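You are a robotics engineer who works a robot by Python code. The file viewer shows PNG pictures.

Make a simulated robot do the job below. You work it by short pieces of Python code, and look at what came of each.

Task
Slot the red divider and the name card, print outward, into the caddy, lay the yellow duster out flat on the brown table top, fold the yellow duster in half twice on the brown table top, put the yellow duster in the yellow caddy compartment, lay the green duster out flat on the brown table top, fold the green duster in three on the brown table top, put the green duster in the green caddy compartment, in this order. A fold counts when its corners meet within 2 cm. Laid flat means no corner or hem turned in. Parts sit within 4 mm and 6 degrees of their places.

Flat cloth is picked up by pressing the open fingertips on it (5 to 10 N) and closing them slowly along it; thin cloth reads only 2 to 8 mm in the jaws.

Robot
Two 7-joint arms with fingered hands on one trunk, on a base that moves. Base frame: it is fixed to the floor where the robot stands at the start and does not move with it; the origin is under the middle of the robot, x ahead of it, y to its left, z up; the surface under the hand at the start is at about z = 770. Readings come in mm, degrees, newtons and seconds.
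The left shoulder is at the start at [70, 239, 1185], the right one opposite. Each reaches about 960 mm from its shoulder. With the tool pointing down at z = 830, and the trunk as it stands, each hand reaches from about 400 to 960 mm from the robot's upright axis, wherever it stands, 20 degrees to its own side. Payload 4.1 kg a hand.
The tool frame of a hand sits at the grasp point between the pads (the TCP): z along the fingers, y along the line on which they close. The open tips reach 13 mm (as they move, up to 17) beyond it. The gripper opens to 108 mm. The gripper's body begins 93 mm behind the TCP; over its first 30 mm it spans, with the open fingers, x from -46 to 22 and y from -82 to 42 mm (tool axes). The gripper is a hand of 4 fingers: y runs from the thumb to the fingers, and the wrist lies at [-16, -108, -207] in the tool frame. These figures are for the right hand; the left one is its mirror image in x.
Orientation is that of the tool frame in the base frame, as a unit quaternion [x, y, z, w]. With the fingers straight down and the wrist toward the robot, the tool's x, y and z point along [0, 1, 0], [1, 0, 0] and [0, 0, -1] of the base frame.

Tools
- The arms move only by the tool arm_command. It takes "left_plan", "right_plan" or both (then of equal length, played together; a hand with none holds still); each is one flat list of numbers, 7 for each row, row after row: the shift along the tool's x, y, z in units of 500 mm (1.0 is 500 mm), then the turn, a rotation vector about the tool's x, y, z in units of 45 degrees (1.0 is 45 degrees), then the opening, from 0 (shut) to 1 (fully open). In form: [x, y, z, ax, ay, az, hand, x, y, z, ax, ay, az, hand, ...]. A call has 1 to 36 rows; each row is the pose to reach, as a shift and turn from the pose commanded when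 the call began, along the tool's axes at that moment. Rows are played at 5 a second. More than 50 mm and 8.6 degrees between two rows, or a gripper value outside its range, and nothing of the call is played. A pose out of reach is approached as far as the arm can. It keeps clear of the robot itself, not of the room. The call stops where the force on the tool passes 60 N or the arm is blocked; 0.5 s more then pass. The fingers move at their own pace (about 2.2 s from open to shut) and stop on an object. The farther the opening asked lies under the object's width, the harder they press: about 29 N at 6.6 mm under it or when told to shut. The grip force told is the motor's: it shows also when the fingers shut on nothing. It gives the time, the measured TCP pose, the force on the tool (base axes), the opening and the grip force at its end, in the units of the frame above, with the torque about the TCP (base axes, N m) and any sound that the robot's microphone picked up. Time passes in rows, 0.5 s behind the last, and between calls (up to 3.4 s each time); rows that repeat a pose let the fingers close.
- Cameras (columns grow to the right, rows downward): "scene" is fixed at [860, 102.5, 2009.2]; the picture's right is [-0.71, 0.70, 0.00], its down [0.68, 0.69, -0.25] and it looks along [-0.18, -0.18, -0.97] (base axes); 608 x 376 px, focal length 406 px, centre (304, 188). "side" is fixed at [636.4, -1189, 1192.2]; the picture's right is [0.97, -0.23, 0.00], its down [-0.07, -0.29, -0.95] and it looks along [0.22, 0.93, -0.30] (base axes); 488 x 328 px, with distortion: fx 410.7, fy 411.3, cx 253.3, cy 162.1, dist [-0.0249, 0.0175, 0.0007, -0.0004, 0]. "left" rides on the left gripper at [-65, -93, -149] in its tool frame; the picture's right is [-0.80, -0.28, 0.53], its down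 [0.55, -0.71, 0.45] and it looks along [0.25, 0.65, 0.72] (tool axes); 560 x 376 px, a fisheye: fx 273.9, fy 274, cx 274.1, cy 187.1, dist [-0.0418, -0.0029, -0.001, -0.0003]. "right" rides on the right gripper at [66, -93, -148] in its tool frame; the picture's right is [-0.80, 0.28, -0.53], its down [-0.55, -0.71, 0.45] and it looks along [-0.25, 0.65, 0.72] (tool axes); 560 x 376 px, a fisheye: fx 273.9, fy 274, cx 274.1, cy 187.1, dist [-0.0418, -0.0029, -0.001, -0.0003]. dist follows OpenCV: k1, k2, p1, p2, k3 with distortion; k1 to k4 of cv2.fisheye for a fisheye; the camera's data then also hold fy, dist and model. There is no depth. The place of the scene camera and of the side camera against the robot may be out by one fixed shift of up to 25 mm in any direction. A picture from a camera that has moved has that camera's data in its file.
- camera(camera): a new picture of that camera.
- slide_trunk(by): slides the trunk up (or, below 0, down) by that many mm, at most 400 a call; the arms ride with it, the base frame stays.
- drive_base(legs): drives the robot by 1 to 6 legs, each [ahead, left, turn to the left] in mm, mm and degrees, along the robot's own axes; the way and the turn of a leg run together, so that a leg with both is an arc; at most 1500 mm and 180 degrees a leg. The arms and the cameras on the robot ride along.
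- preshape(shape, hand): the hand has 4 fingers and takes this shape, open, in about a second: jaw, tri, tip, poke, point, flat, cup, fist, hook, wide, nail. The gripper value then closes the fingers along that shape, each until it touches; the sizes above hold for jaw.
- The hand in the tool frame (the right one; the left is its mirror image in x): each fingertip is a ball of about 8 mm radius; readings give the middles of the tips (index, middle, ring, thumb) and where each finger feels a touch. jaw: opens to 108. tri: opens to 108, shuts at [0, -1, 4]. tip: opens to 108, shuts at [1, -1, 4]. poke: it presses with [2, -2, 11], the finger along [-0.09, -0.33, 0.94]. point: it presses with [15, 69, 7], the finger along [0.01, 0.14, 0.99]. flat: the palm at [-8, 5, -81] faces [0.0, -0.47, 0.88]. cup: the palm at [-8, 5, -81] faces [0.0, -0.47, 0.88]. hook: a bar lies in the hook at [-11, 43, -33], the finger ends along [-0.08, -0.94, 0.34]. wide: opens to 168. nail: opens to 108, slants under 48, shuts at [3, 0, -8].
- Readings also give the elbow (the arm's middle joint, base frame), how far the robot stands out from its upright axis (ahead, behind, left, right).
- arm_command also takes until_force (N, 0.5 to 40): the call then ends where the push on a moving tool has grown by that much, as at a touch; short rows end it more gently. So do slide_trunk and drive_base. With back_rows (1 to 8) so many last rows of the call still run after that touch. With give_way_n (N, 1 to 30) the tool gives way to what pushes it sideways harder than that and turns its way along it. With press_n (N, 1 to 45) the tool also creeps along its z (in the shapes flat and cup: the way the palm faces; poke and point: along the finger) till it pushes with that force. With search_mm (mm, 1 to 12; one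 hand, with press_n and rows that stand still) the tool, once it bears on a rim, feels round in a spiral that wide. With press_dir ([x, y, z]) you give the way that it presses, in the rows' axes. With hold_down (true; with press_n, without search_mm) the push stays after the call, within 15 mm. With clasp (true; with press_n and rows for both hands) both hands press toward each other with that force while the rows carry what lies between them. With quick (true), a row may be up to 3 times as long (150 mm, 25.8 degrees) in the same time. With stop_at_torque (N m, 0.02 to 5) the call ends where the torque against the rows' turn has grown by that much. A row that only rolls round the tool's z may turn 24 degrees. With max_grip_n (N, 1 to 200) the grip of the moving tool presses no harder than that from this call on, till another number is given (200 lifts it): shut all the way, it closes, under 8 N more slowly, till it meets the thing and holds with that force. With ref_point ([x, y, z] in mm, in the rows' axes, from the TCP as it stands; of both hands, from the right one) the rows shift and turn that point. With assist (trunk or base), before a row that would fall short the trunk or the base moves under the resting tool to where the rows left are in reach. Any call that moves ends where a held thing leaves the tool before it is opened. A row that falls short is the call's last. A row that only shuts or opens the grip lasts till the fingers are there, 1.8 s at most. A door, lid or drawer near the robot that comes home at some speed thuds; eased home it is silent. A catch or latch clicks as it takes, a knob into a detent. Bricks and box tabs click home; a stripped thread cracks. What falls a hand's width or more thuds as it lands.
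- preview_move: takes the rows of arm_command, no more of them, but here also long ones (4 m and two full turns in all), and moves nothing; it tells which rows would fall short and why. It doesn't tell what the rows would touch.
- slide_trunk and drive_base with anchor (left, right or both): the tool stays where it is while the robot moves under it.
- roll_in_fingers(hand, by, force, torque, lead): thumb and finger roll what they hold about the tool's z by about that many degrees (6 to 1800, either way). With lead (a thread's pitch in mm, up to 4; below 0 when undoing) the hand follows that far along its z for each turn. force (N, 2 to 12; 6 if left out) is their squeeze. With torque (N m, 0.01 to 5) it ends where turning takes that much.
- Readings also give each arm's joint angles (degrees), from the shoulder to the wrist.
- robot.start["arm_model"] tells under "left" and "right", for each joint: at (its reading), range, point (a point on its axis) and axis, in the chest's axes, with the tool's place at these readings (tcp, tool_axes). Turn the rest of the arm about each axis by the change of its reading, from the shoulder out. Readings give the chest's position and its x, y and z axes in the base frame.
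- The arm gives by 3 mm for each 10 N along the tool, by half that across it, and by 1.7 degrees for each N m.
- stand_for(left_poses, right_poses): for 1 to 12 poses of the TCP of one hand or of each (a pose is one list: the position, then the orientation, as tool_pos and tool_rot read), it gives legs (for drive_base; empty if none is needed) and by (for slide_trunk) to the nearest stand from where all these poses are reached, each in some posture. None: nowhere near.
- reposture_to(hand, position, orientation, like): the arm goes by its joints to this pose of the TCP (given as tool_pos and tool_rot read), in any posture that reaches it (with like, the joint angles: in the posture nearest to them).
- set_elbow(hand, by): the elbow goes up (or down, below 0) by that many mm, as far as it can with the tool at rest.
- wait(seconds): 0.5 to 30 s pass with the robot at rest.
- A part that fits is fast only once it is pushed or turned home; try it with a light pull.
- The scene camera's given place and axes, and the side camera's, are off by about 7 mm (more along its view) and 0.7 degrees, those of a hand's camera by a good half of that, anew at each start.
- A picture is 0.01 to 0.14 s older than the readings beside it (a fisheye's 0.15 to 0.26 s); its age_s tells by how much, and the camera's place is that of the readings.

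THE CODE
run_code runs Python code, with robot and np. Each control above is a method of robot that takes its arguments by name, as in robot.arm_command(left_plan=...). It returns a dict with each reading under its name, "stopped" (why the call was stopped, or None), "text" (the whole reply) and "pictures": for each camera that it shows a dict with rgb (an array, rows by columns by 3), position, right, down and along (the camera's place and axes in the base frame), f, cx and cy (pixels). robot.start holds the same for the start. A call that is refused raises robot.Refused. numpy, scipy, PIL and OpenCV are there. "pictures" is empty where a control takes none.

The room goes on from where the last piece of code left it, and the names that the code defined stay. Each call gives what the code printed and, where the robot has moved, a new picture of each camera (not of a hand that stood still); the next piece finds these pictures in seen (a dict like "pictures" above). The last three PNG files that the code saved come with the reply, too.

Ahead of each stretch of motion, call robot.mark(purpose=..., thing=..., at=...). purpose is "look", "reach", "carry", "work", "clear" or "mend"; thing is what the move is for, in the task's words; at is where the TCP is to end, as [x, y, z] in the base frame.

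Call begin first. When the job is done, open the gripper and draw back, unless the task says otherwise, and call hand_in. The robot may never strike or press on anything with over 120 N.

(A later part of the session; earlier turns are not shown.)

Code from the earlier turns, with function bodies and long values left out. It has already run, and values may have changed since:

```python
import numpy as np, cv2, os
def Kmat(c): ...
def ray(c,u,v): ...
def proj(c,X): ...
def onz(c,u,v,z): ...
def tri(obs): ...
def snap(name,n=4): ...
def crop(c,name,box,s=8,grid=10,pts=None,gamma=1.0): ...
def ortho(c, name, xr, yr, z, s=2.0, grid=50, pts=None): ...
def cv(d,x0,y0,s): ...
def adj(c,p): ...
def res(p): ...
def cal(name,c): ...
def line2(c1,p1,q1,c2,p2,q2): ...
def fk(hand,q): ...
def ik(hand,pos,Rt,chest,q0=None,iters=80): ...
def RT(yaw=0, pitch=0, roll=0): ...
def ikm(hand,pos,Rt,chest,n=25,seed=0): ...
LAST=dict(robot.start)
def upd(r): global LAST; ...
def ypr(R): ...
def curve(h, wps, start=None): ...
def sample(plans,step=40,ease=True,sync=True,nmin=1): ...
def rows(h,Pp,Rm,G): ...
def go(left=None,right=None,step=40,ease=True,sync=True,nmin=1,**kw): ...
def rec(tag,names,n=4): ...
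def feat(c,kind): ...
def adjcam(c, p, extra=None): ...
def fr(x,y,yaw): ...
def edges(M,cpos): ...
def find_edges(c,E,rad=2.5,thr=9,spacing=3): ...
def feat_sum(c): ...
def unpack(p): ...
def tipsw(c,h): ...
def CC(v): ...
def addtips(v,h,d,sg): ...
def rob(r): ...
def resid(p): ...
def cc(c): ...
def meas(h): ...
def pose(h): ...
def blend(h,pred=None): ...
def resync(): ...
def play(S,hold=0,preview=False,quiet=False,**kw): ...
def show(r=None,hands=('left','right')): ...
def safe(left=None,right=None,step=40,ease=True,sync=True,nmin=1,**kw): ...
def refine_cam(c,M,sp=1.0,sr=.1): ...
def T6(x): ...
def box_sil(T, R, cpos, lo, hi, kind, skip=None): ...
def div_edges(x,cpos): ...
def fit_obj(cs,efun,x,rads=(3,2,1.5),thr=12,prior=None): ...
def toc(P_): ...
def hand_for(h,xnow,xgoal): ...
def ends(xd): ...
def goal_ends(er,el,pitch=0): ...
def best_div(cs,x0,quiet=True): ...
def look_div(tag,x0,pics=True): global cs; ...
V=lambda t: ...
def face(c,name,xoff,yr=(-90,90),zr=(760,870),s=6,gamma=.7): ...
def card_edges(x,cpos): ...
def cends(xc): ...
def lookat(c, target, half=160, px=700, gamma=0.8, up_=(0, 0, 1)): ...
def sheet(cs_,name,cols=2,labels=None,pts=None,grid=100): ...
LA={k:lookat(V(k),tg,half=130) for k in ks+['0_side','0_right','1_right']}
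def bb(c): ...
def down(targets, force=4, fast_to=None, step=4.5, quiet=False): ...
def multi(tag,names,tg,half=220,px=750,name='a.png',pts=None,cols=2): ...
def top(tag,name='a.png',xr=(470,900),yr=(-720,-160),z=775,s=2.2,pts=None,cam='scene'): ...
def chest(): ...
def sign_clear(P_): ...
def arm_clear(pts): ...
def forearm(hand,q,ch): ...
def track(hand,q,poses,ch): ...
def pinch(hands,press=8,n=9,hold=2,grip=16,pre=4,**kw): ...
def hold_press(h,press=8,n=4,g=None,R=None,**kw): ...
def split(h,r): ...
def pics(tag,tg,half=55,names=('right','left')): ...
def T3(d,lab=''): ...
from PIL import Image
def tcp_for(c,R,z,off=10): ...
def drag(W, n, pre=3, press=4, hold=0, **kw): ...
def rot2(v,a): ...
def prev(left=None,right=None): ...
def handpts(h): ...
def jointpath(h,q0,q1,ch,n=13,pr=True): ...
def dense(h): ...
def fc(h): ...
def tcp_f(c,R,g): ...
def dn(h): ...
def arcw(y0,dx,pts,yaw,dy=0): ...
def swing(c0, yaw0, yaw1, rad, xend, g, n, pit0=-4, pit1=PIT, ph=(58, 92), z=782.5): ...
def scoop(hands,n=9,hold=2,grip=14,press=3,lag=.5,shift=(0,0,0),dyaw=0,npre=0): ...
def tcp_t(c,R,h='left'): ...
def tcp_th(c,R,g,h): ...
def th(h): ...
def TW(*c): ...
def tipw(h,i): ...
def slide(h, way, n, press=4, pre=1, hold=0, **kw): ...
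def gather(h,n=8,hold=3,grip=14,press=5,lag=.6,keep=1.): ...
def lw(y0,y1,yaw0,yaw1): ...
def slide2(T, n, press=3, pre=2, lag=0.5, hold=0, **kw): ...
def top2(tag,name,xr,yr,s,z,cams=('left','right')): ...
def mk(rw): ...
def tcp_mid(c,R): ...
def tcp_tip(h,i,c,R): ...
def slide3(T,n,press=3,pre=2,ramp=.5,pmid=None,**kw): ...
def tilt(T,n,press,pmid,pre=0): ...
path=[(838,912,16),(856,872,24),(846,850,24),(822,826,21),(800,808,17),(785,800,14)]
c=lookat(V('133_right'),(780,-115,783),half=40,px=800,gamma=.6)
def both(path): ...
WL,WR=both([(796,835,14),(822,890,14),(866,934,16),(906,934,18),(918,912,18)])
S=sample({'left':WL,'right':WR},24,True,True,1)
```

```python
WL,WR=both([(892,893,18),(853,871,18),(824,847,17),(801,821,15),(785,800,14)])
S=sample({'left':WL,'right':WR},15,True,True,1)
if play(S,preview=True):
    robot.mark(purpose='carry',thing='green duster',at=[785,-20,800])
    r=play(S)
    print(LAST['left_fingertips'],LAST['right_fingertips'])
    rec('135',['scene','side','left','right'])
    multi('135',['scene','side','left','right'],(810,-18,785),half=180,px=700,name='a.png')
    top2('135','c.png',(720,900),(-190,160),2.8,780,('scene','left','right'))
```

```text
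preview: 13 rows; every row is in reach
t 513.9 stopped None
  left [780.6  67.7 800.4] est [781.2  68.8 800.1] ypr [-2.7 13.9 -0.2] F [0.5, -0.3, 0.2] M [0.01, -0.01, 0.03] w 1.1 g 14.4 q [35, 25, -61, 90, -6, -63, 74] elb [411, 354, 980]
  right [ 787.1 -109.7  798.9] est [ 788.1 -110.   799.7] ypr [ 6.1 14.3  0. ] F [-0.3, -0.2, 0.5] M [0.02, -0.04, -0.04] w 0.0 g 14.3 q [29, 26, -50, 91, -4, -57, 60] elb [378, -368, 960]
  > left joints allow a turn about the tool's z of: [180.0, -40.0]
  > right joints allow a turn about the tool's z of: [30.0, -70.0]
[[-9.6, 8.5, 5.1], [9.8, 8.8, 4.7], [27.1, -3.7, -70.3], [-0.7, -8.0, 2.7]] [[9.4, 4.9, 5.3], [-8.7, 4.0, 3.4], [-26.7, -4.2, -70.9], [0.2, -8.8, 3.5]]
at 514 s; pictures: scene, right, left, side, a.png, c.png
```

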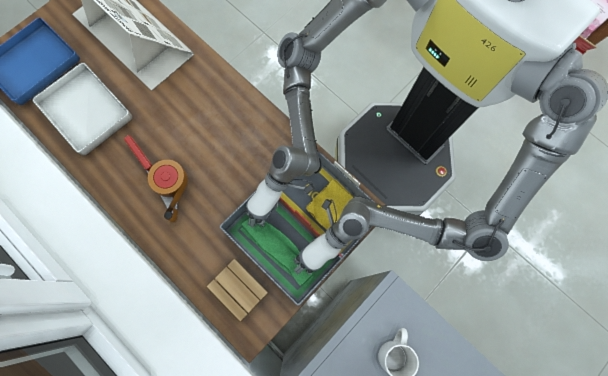

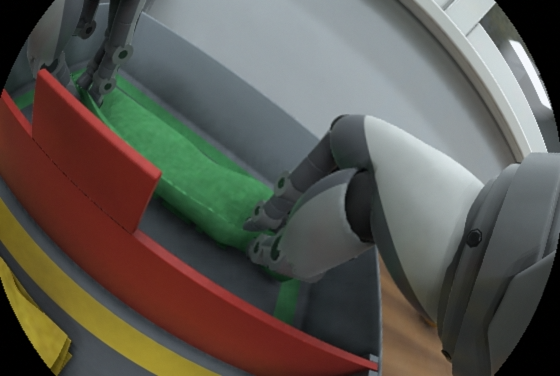

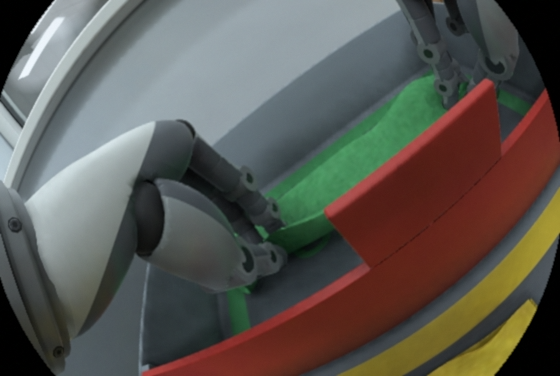

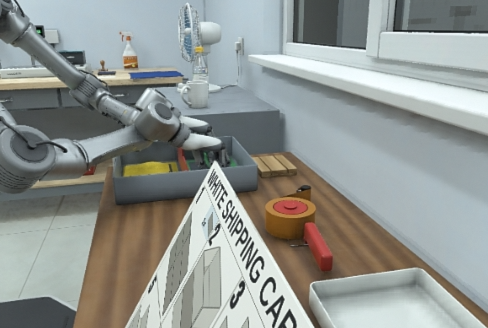

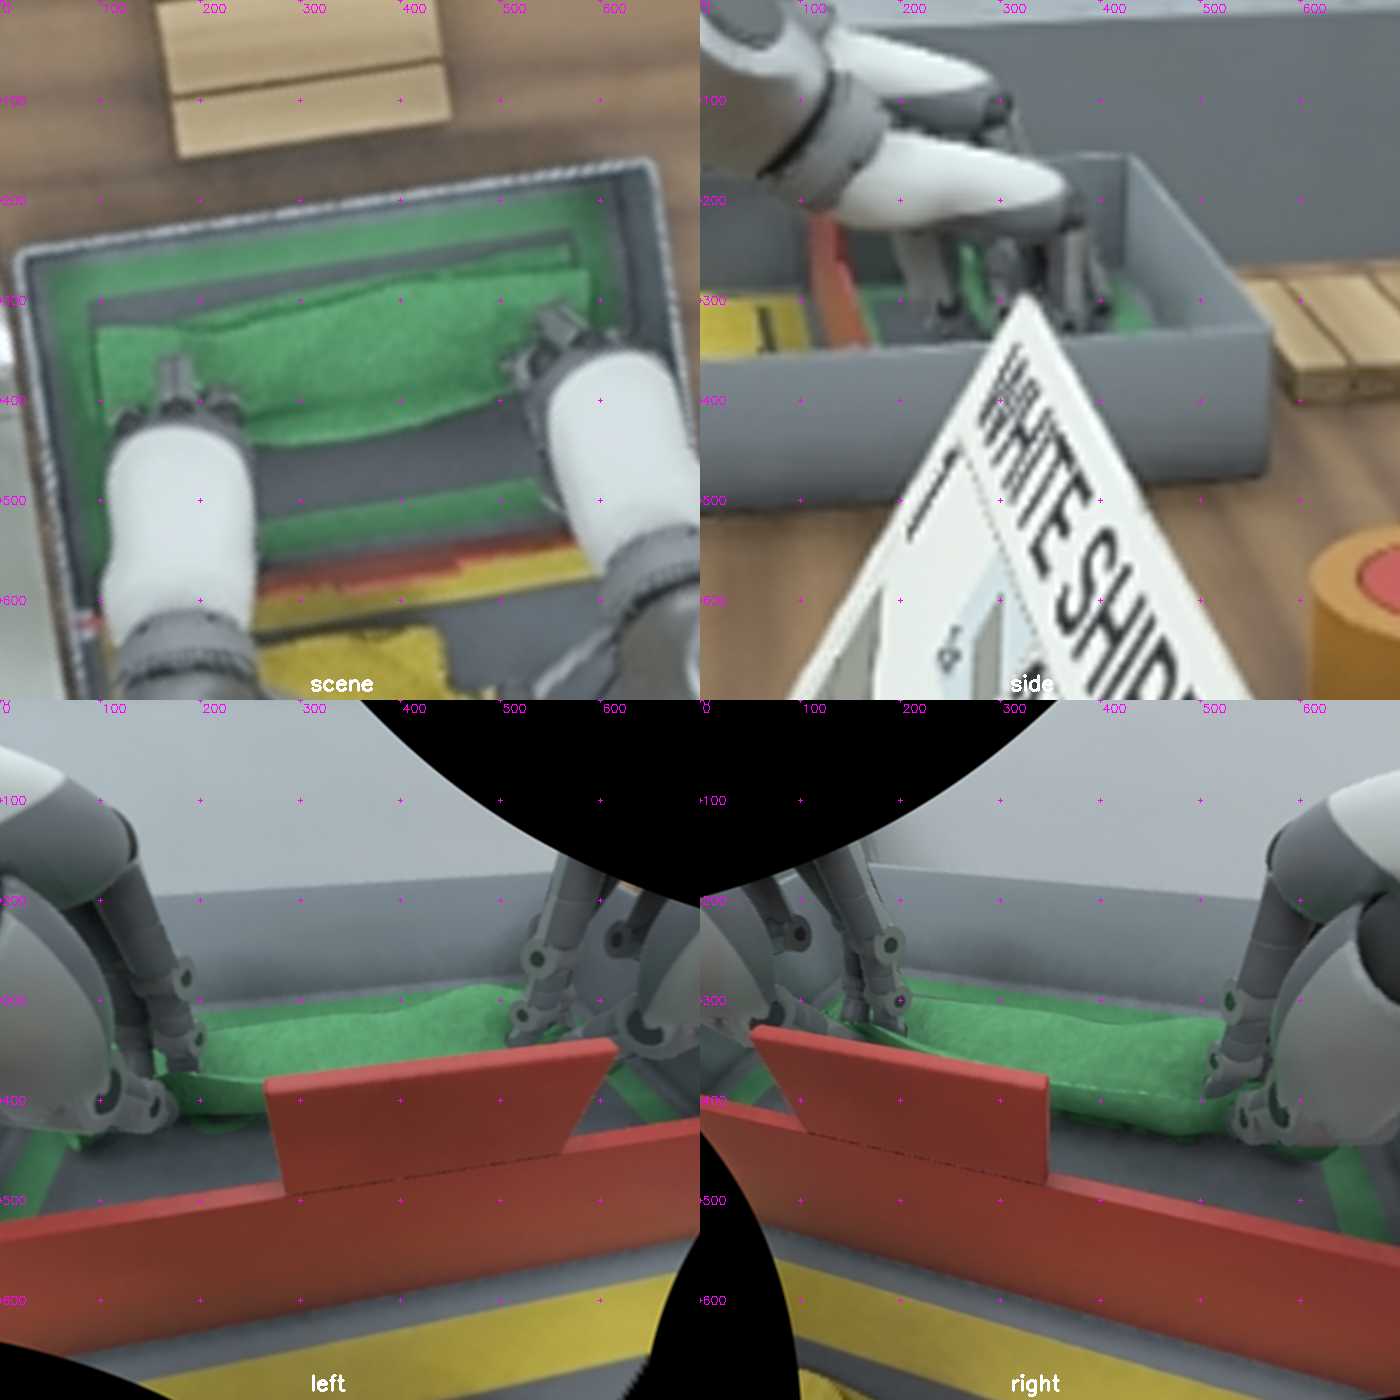

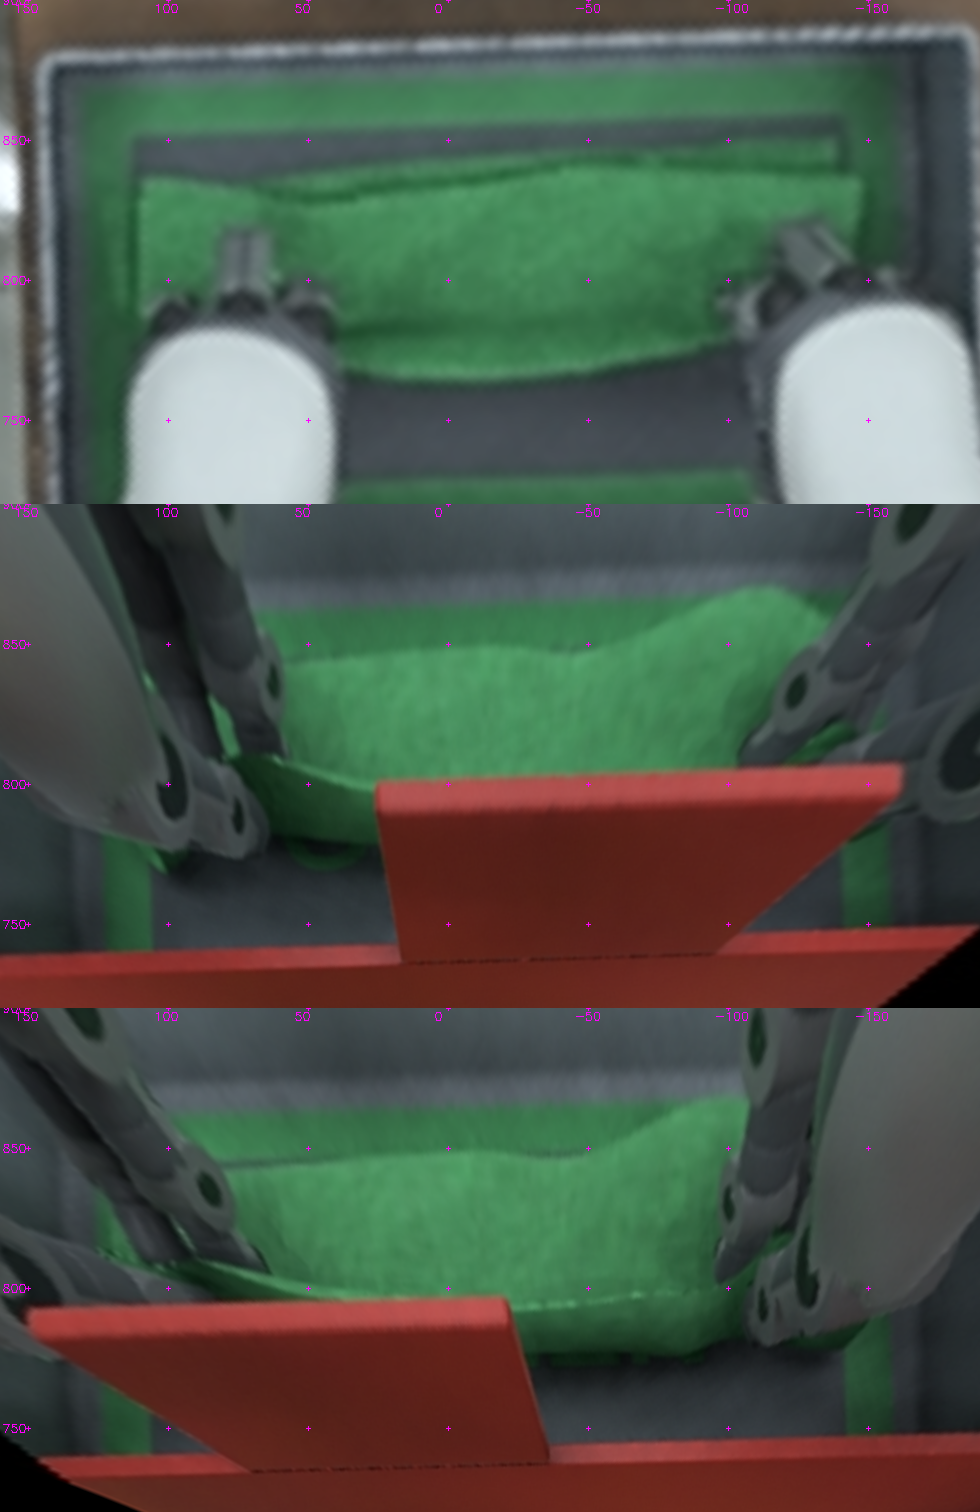

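```python
def enh(tag,cam,tg,half,px=700,lo=2,hi=98):
    c=lookat(V(tag+'_'+cam),tg,half=half,px=px,gamma=1,up_=(0,0,1) if cam!='scene' else (1,0,0)); im=c['rgb'].astype(float)
    a,b=np.percentile(im,lo),np.percentile(im,hi); c['rgb']=np.clip((im-a)/(b-a)*255,0,255).astype(np.uint8); LA[tag+'_'+cam]=c; return c
sheet([enh('133','scene',(815,100,780),50),enh('135','scene',(815,100,780),50),enh('133','left',(785,95,782),45),enh('135','left',(785,95,782),45)],'a.png',labels=['133','135','133','135'])
sheet([enh('133','side',(820,110,785),60),enh('135','side',(820,110,785),60),enh('135','right',(800,100,785),55),enh('135','scene',(825,-130,780),50)],'b.png')
```

```text
at 514 s; pictures: a.png, b.png
```

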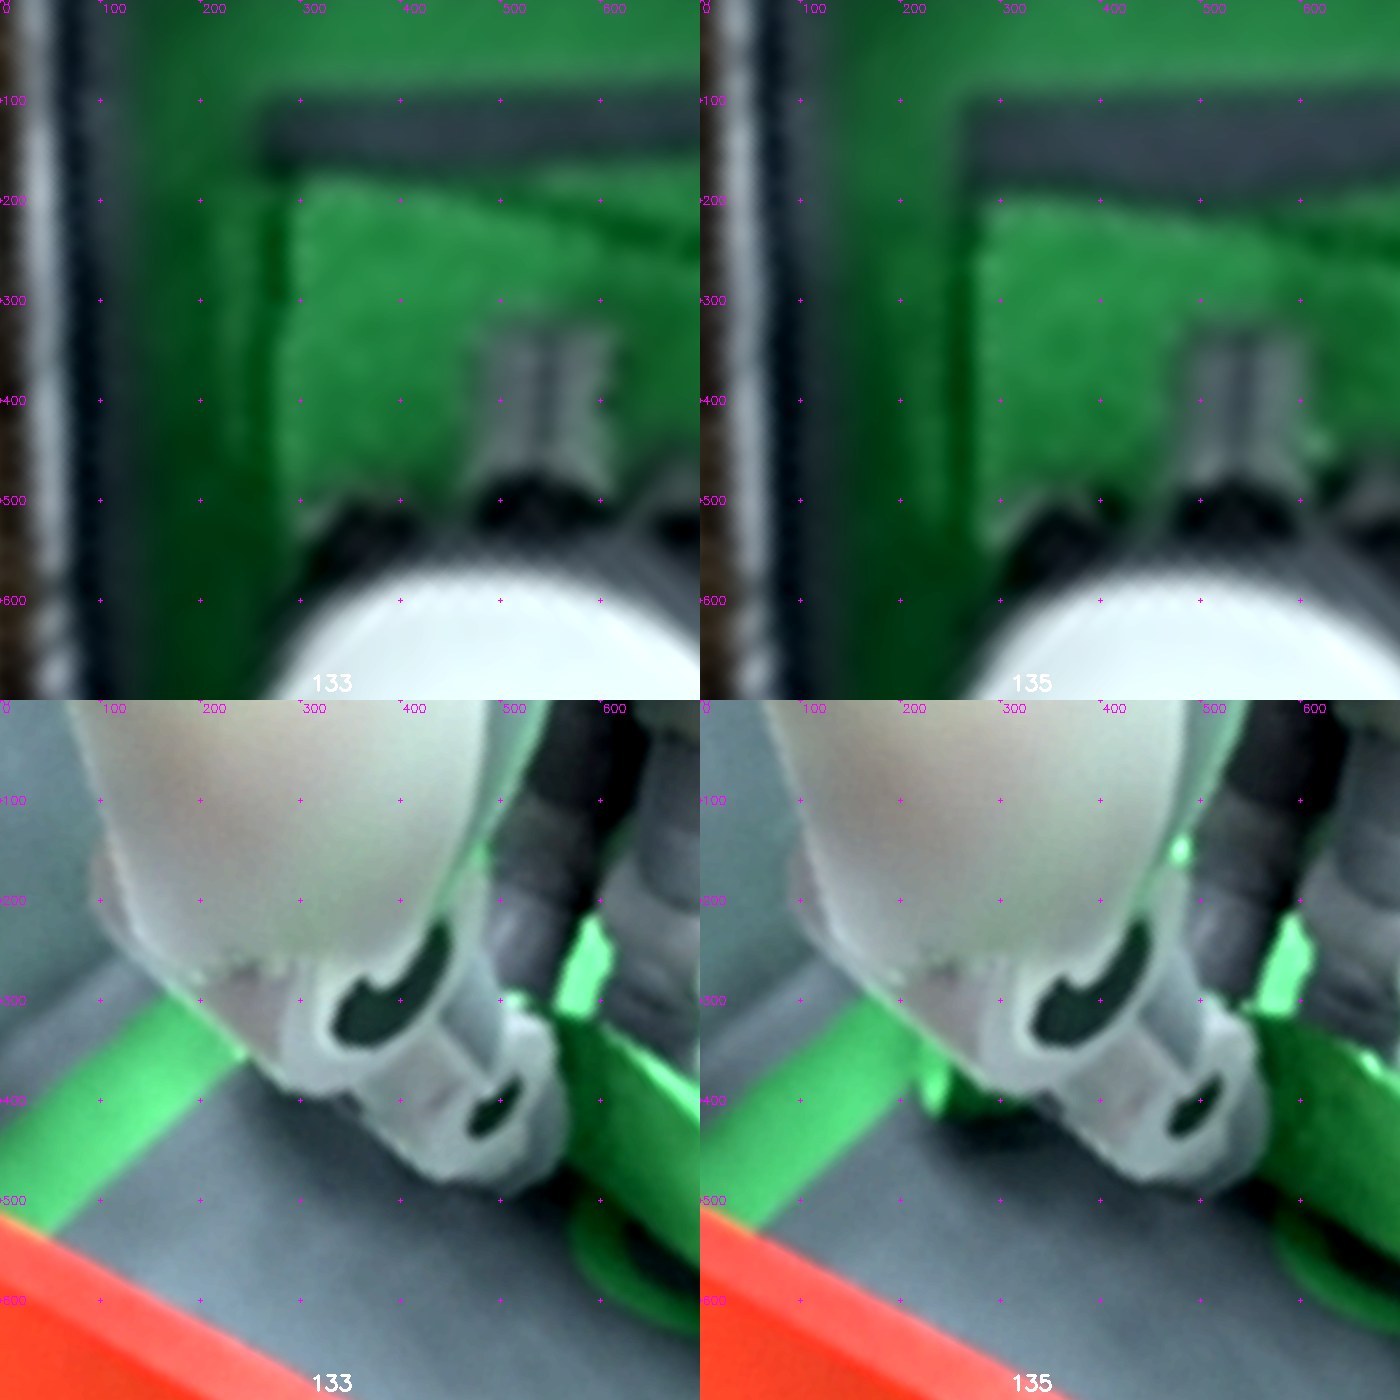

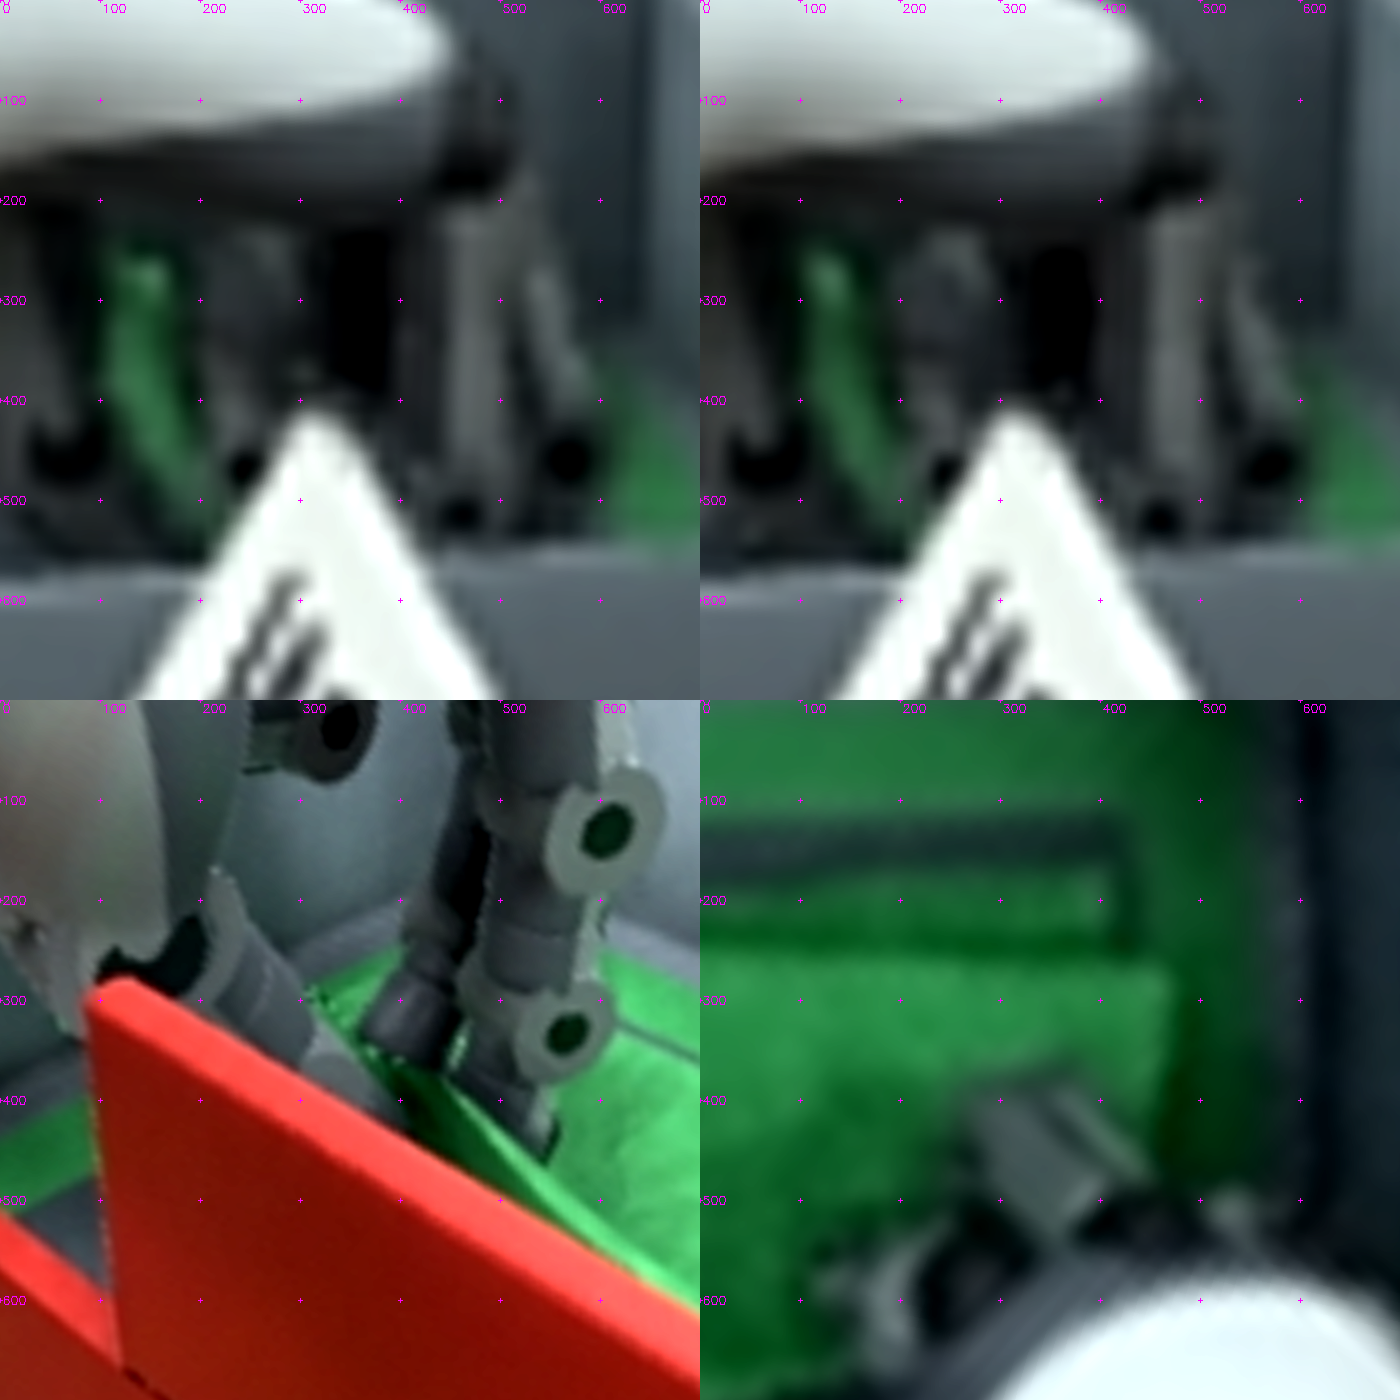

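```python
robot.mark(purpose='carry',thing='green duster',at=[802,-109,797])
r=safe(right=[((802,-109,797),RT(6,7),0)],step=6,nmin=4)
rec('136',['scene','side','left','right'])
top2('136','c.png',(720,900),(-190,160),2.8,780,('scene','left','right'))
sheet([enh('135','scene',(825,-130,780),50),enh('136','scene',(825,-130,780),50),enh('135','scene',(815,100,780),50),enh('136','scene',(815,100,780),50)],'a.png',labels=['135','136','135','136'])
```

```text
preview: 8 rows; every row is in reach
t 516.0 stopped None
  right [ 801.9 -108.6  797.8] est [ 802.  -108.9  797.2] ypr [ 6.1  6.9 -0.1] F [-1.5, -0.3, 1.1] M [0.05, 0.0, -0.03] w 0.0 g 14.5 q [34, 25, -50, 88, 7, -62, 56] elb [404, -357, 978]
  > right joints allow a turn about the tool's z of: [30.0, -120.0]
at 516 s; pictures: scene, right, side, c.png, a.png
```

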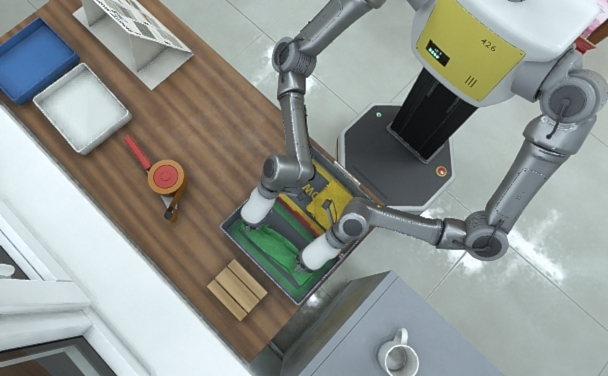

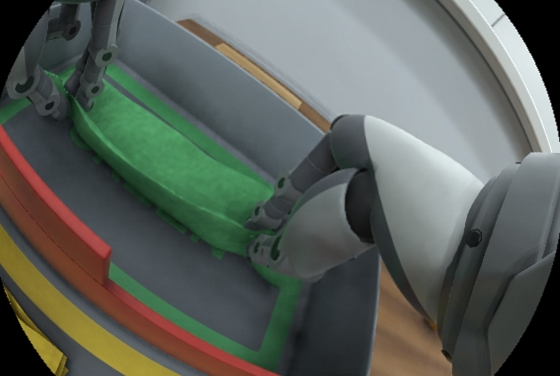

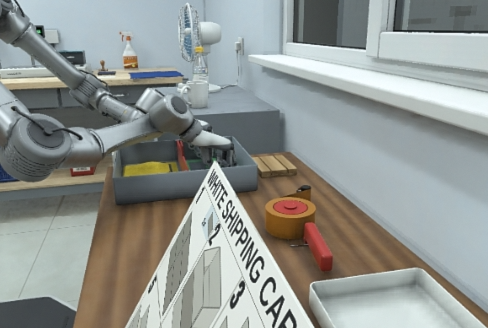

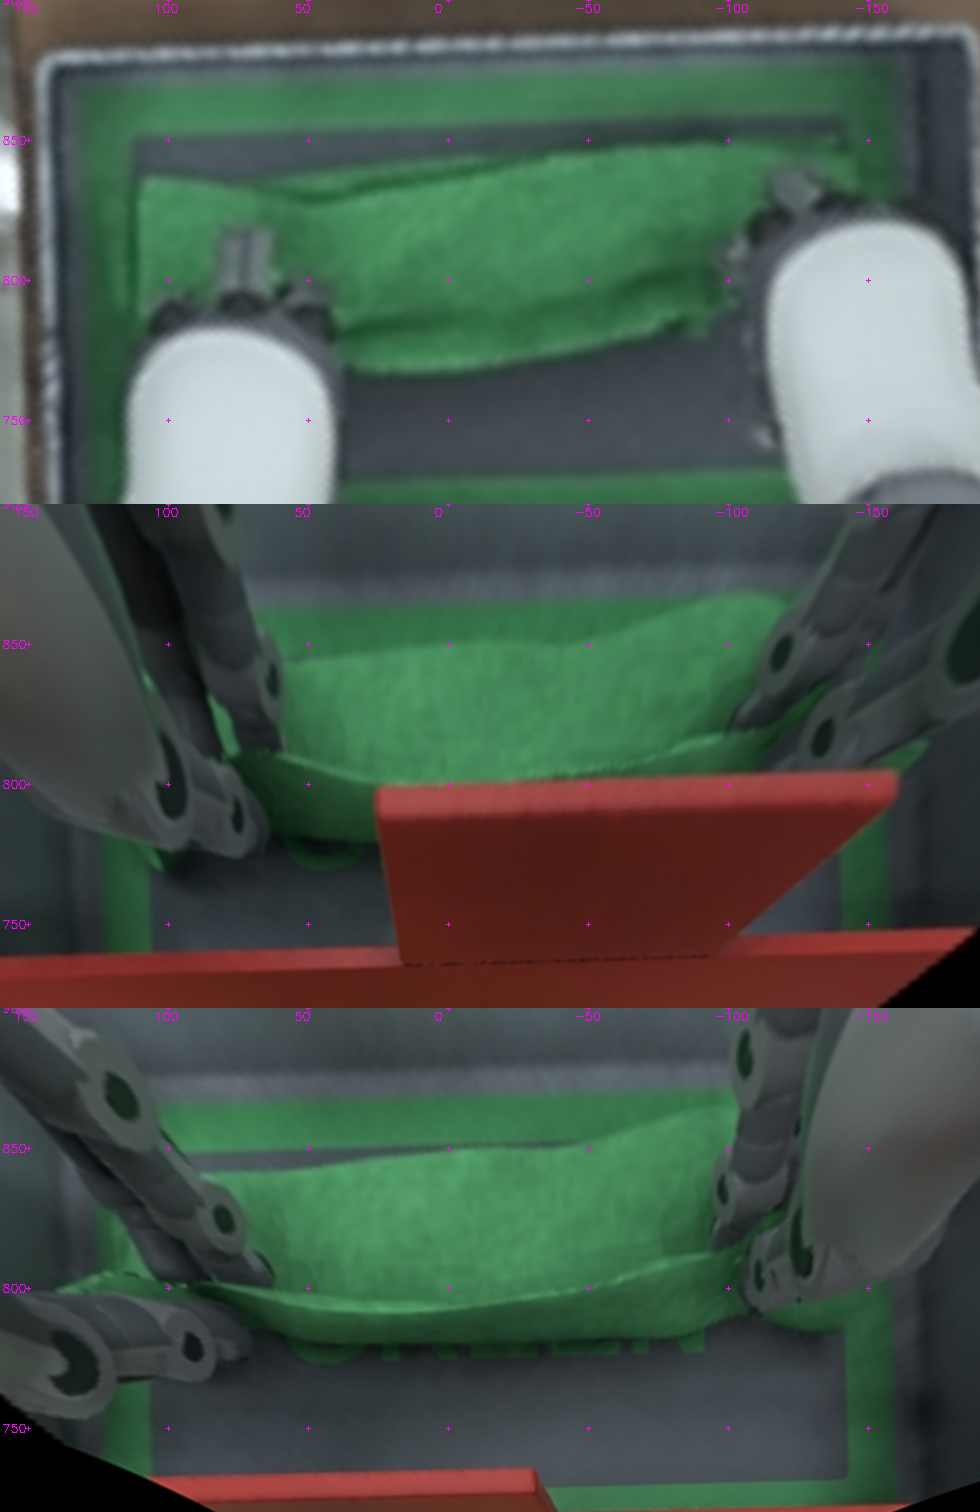

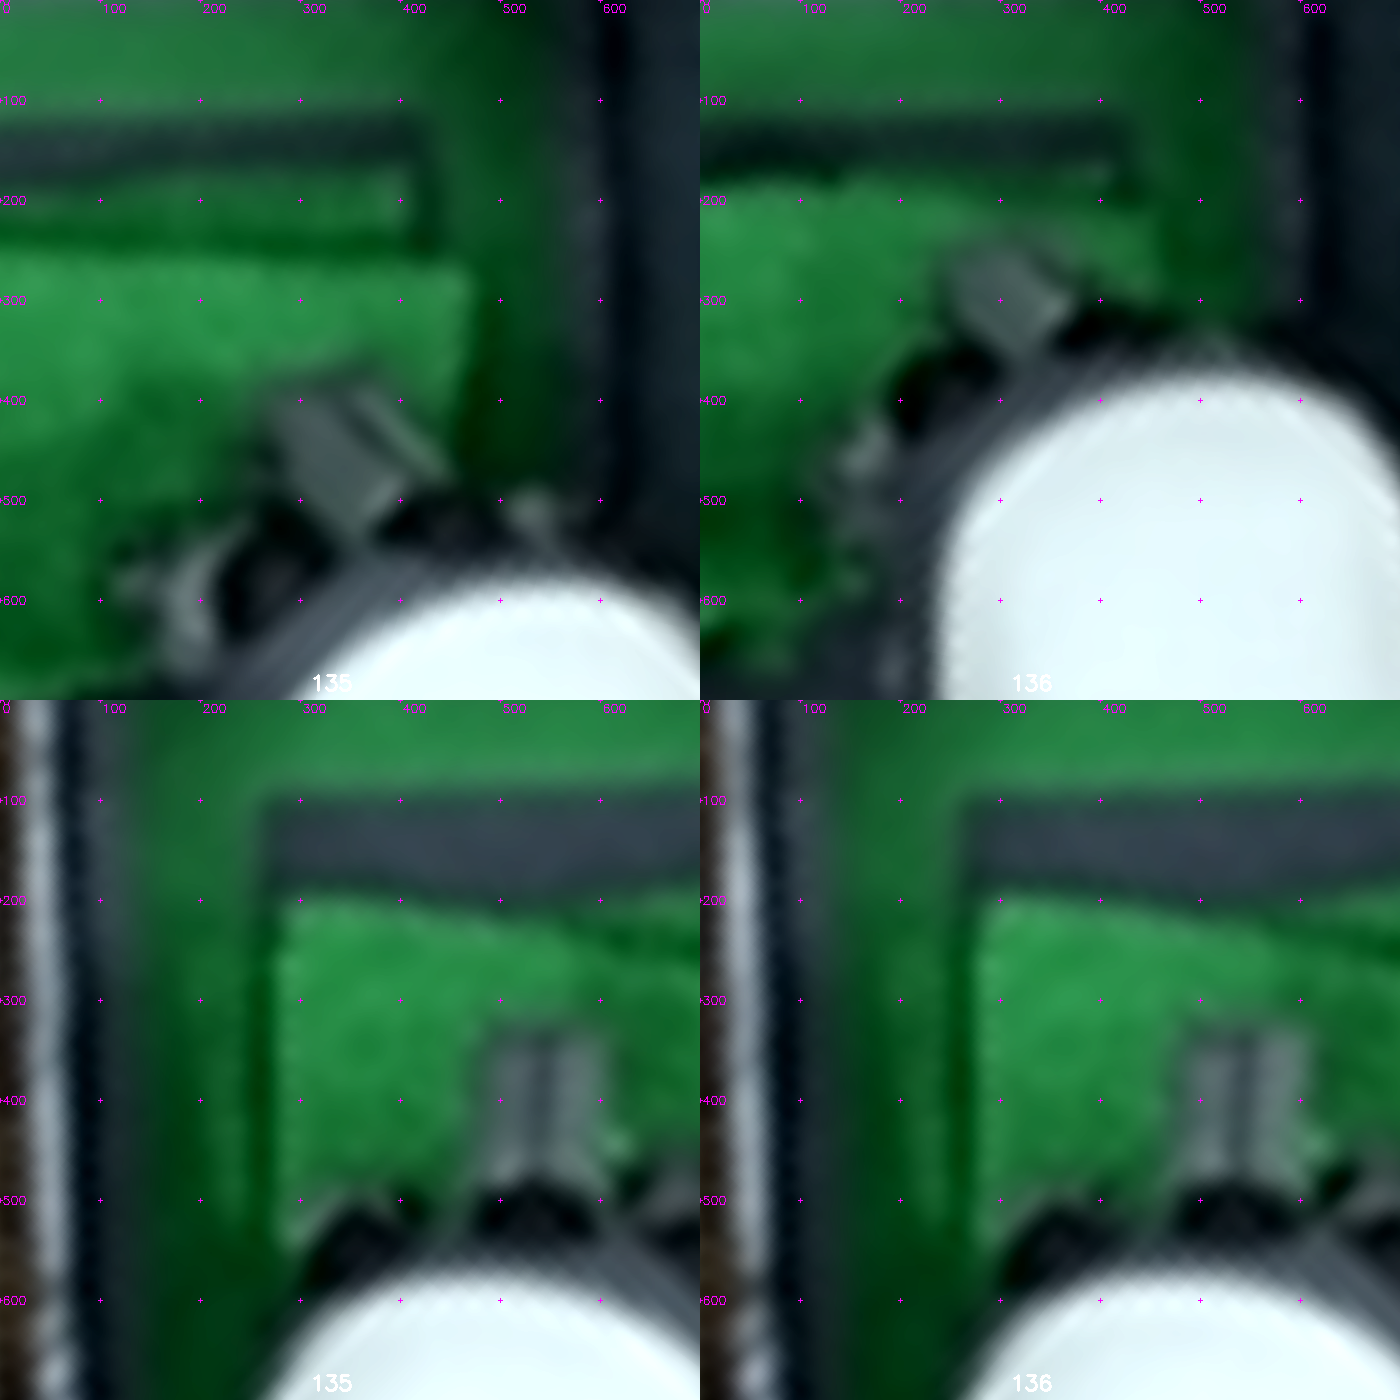

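```python
rec('137',['scene','side','left','right'])
show()
for h in ('left','right'):
    print(h,[tipw(h,i).round(1).tolist() for i in range(4)])
top2('137','a.png',xr=(720,900),yr=(-190,160),s=3.2,z=780)
sheet([enh('137','left',(815,110,780),60),enh('137','right',(830,-135,780),60),enh('137','scene',(800,-20,780),220),enh('137','right',(800,60,790),100)],'b.png',labels=['L','R','S','R2'])
Image.fromarray(np.vstack([V('137_left')['rgb'],V('137_right')['rgb']])).resize((1120,1504),Image.LANCZOS).save('c.png')
```

```text
t 516.0 stopped None
  left [780.7  67.7 800.5] est [781.1  68.4 800.2] ypr [-2.7 13.9 -0.2] F [-1.73, -0.89, 6.04] M [-0.03, -0.02, -0.01] w 1.1 g 14.0 q [35, 25, -61, 90, -6, -63, 74] elb [411, 354, 980]
    touch [None, None, None, [-2.3, 3.1, 9.6]]
  right [ 801.9 -108.6  797.8] est [ 802.  -108.9  797.2] ypr [ 6.1  6.9 -0.1] F [-2.4, -0.38, 6.62] M [0.05, 0.0, -0.03] w 0.0 g 14.5 q [34, 25, -50, 88, 7, -62, 56] elb [404, -357, 978]
  > right joints allow a turn about the tool's z of: [30.0, -120.0]
left [[790.1, 58.4, 797.4], [791.2, 77.7, 797.8], [761.9, 96.7, 867.5], [773.9, 68.1, 795.7]]
right [[806.5, -99.0, 792.6], [807.2, -117.1, 794.4], [792.1, -136.7, 867.1], [793.7, -109.6, 792.7]]
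at 516 s; pictures: a.png, b.png, c.png
```

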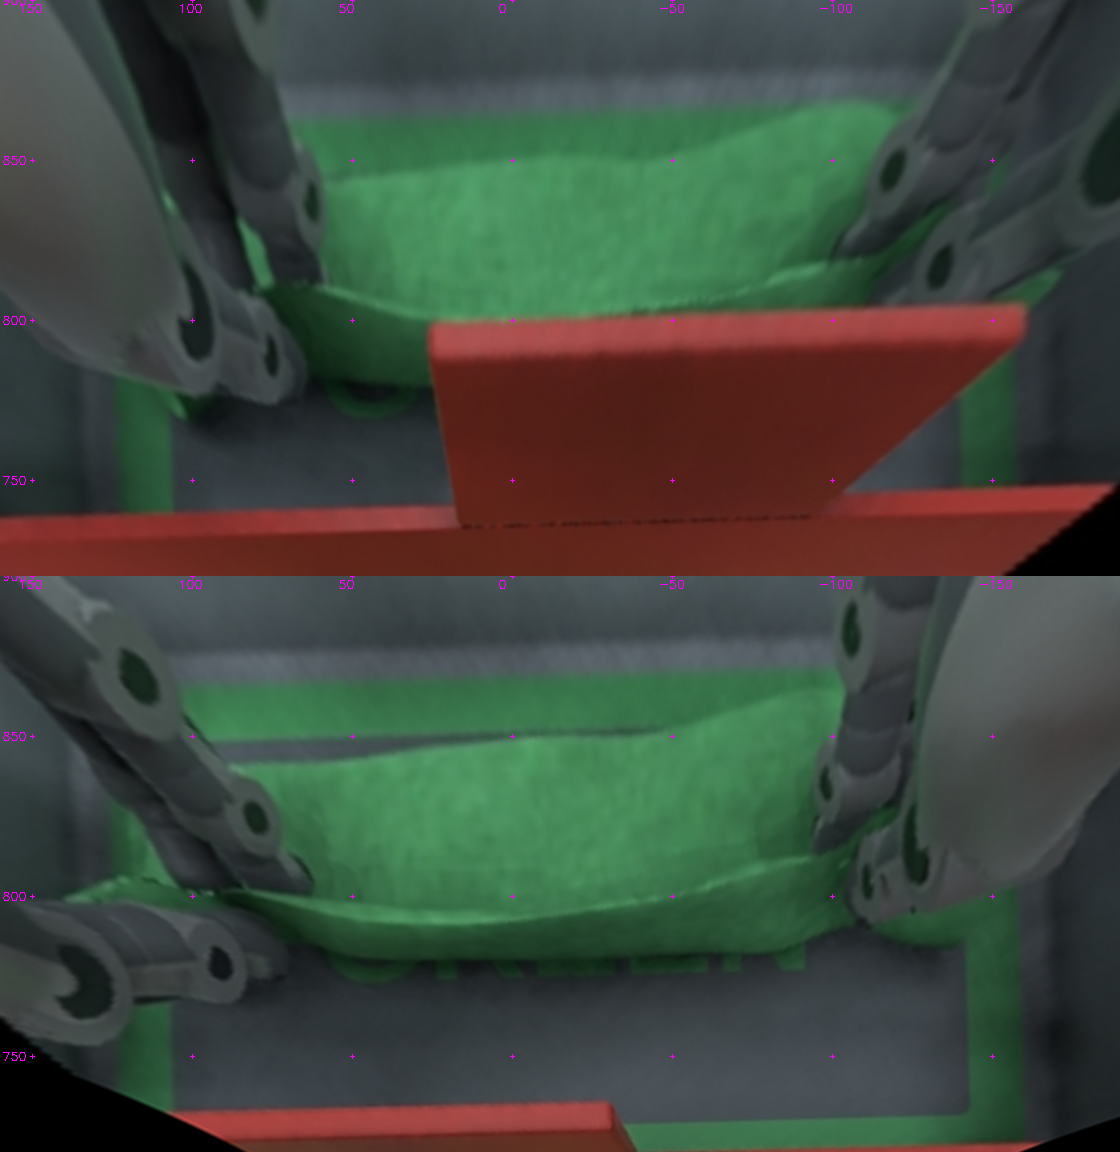

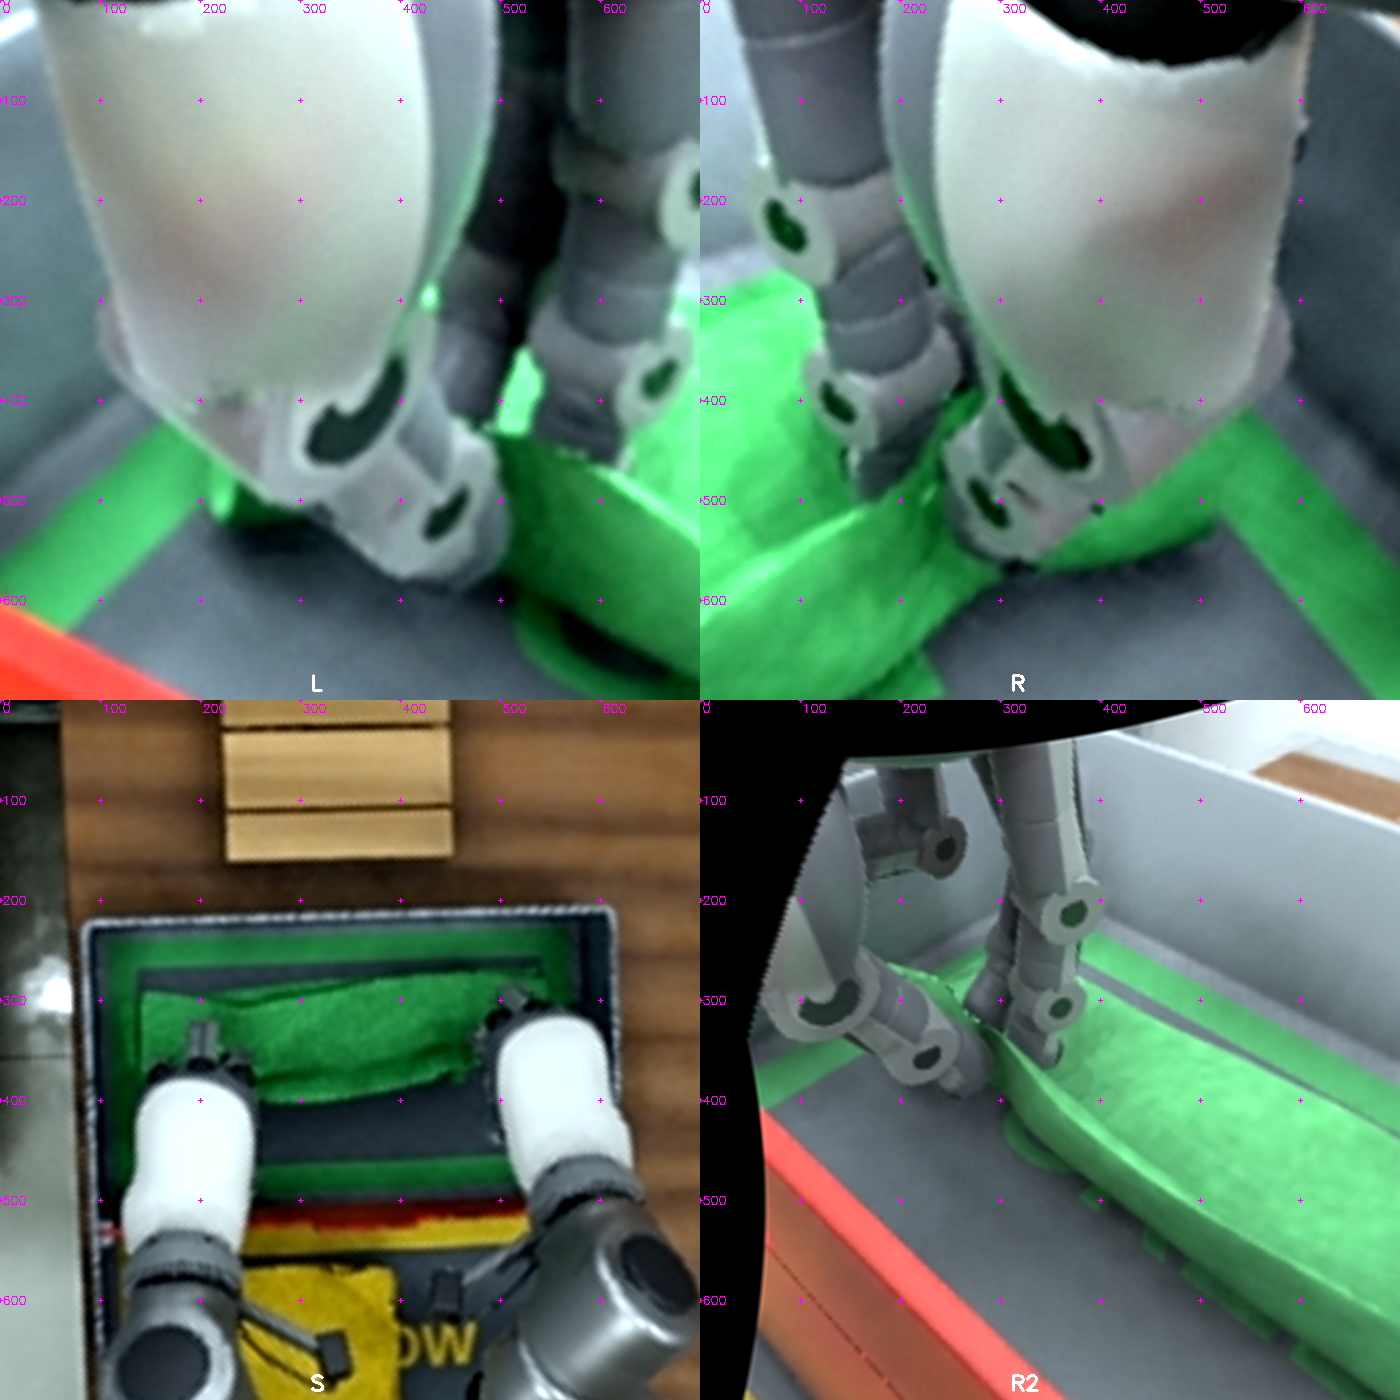

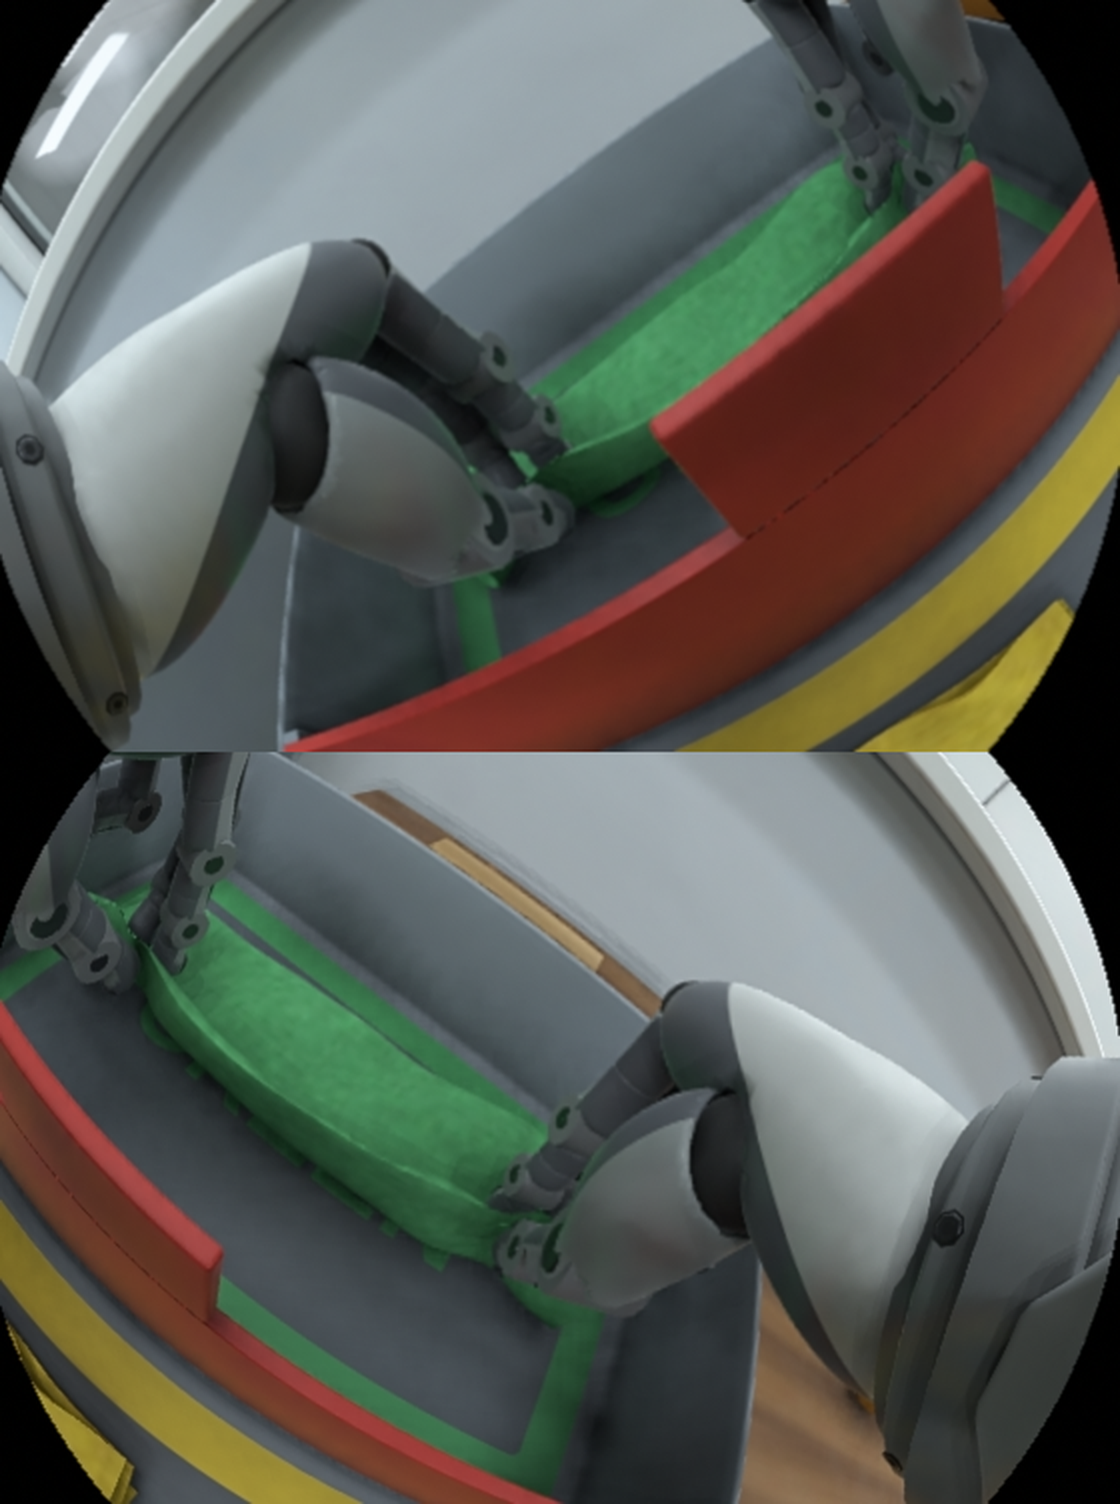

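```python
robot.mark(purpose='carry',thing='green duster',at=[768,68,799])
r=go(left=[((768,68,798.5),RT(-3,9),0)],right=[((796,-109,797),RT(6,11),0)],step=4,nmin=4)
rec('138',['scene','side','left','right'])
top2('138','a.png',xr=(720,900),yr=(-190,160),s=3.2,z=780)
sheet([enh('138','scene',(810,100,780),70),enh('138','scene',(830,-130,780),70),enh('138','scene',(800,-20,780),220),enh('138','right',(800,60,790),100)],'b.png',labels=['SL','SR','S','R2'])
Image.fromarray(np.vstack([V('138_left')['rgb'],V('138_right')['rgb']])).resize((1120,1504),Image.LANCZOS).save('c.png')
```

```text
t 518.1 stopped None
  left [769.   68.3 799.4] est [768.3  68.1 798.8] ypr [-2.9  9.   0.1] F [0.7, -0.8, 0.0] M [-0.02, -0.02, 0.0] w 1.1 g 13.8 q [36, 26, -61, 92, 1, -67, 70] elb [414, 354, 986]
  right [ 797.  -108.9  797.4] est [ 796.3 -109.   797.1] ypr [ 6.  11.   0.2] F [1.1, 0.5, 2.2] M [0.03, 0.01, 0.02] w 0.0 g 13.6 q [31, 25, -50, 89, 1, -59, 58] elb [392, -358, 968]
  > left joints allow a turn about the tool's z of: [70.0, -40.0]
  > right joints allow a turn about the tool's z of: [30.0, -60.0]
at 518 s; pictures: scene, right, left, side, a.png, b.png, c.png
```

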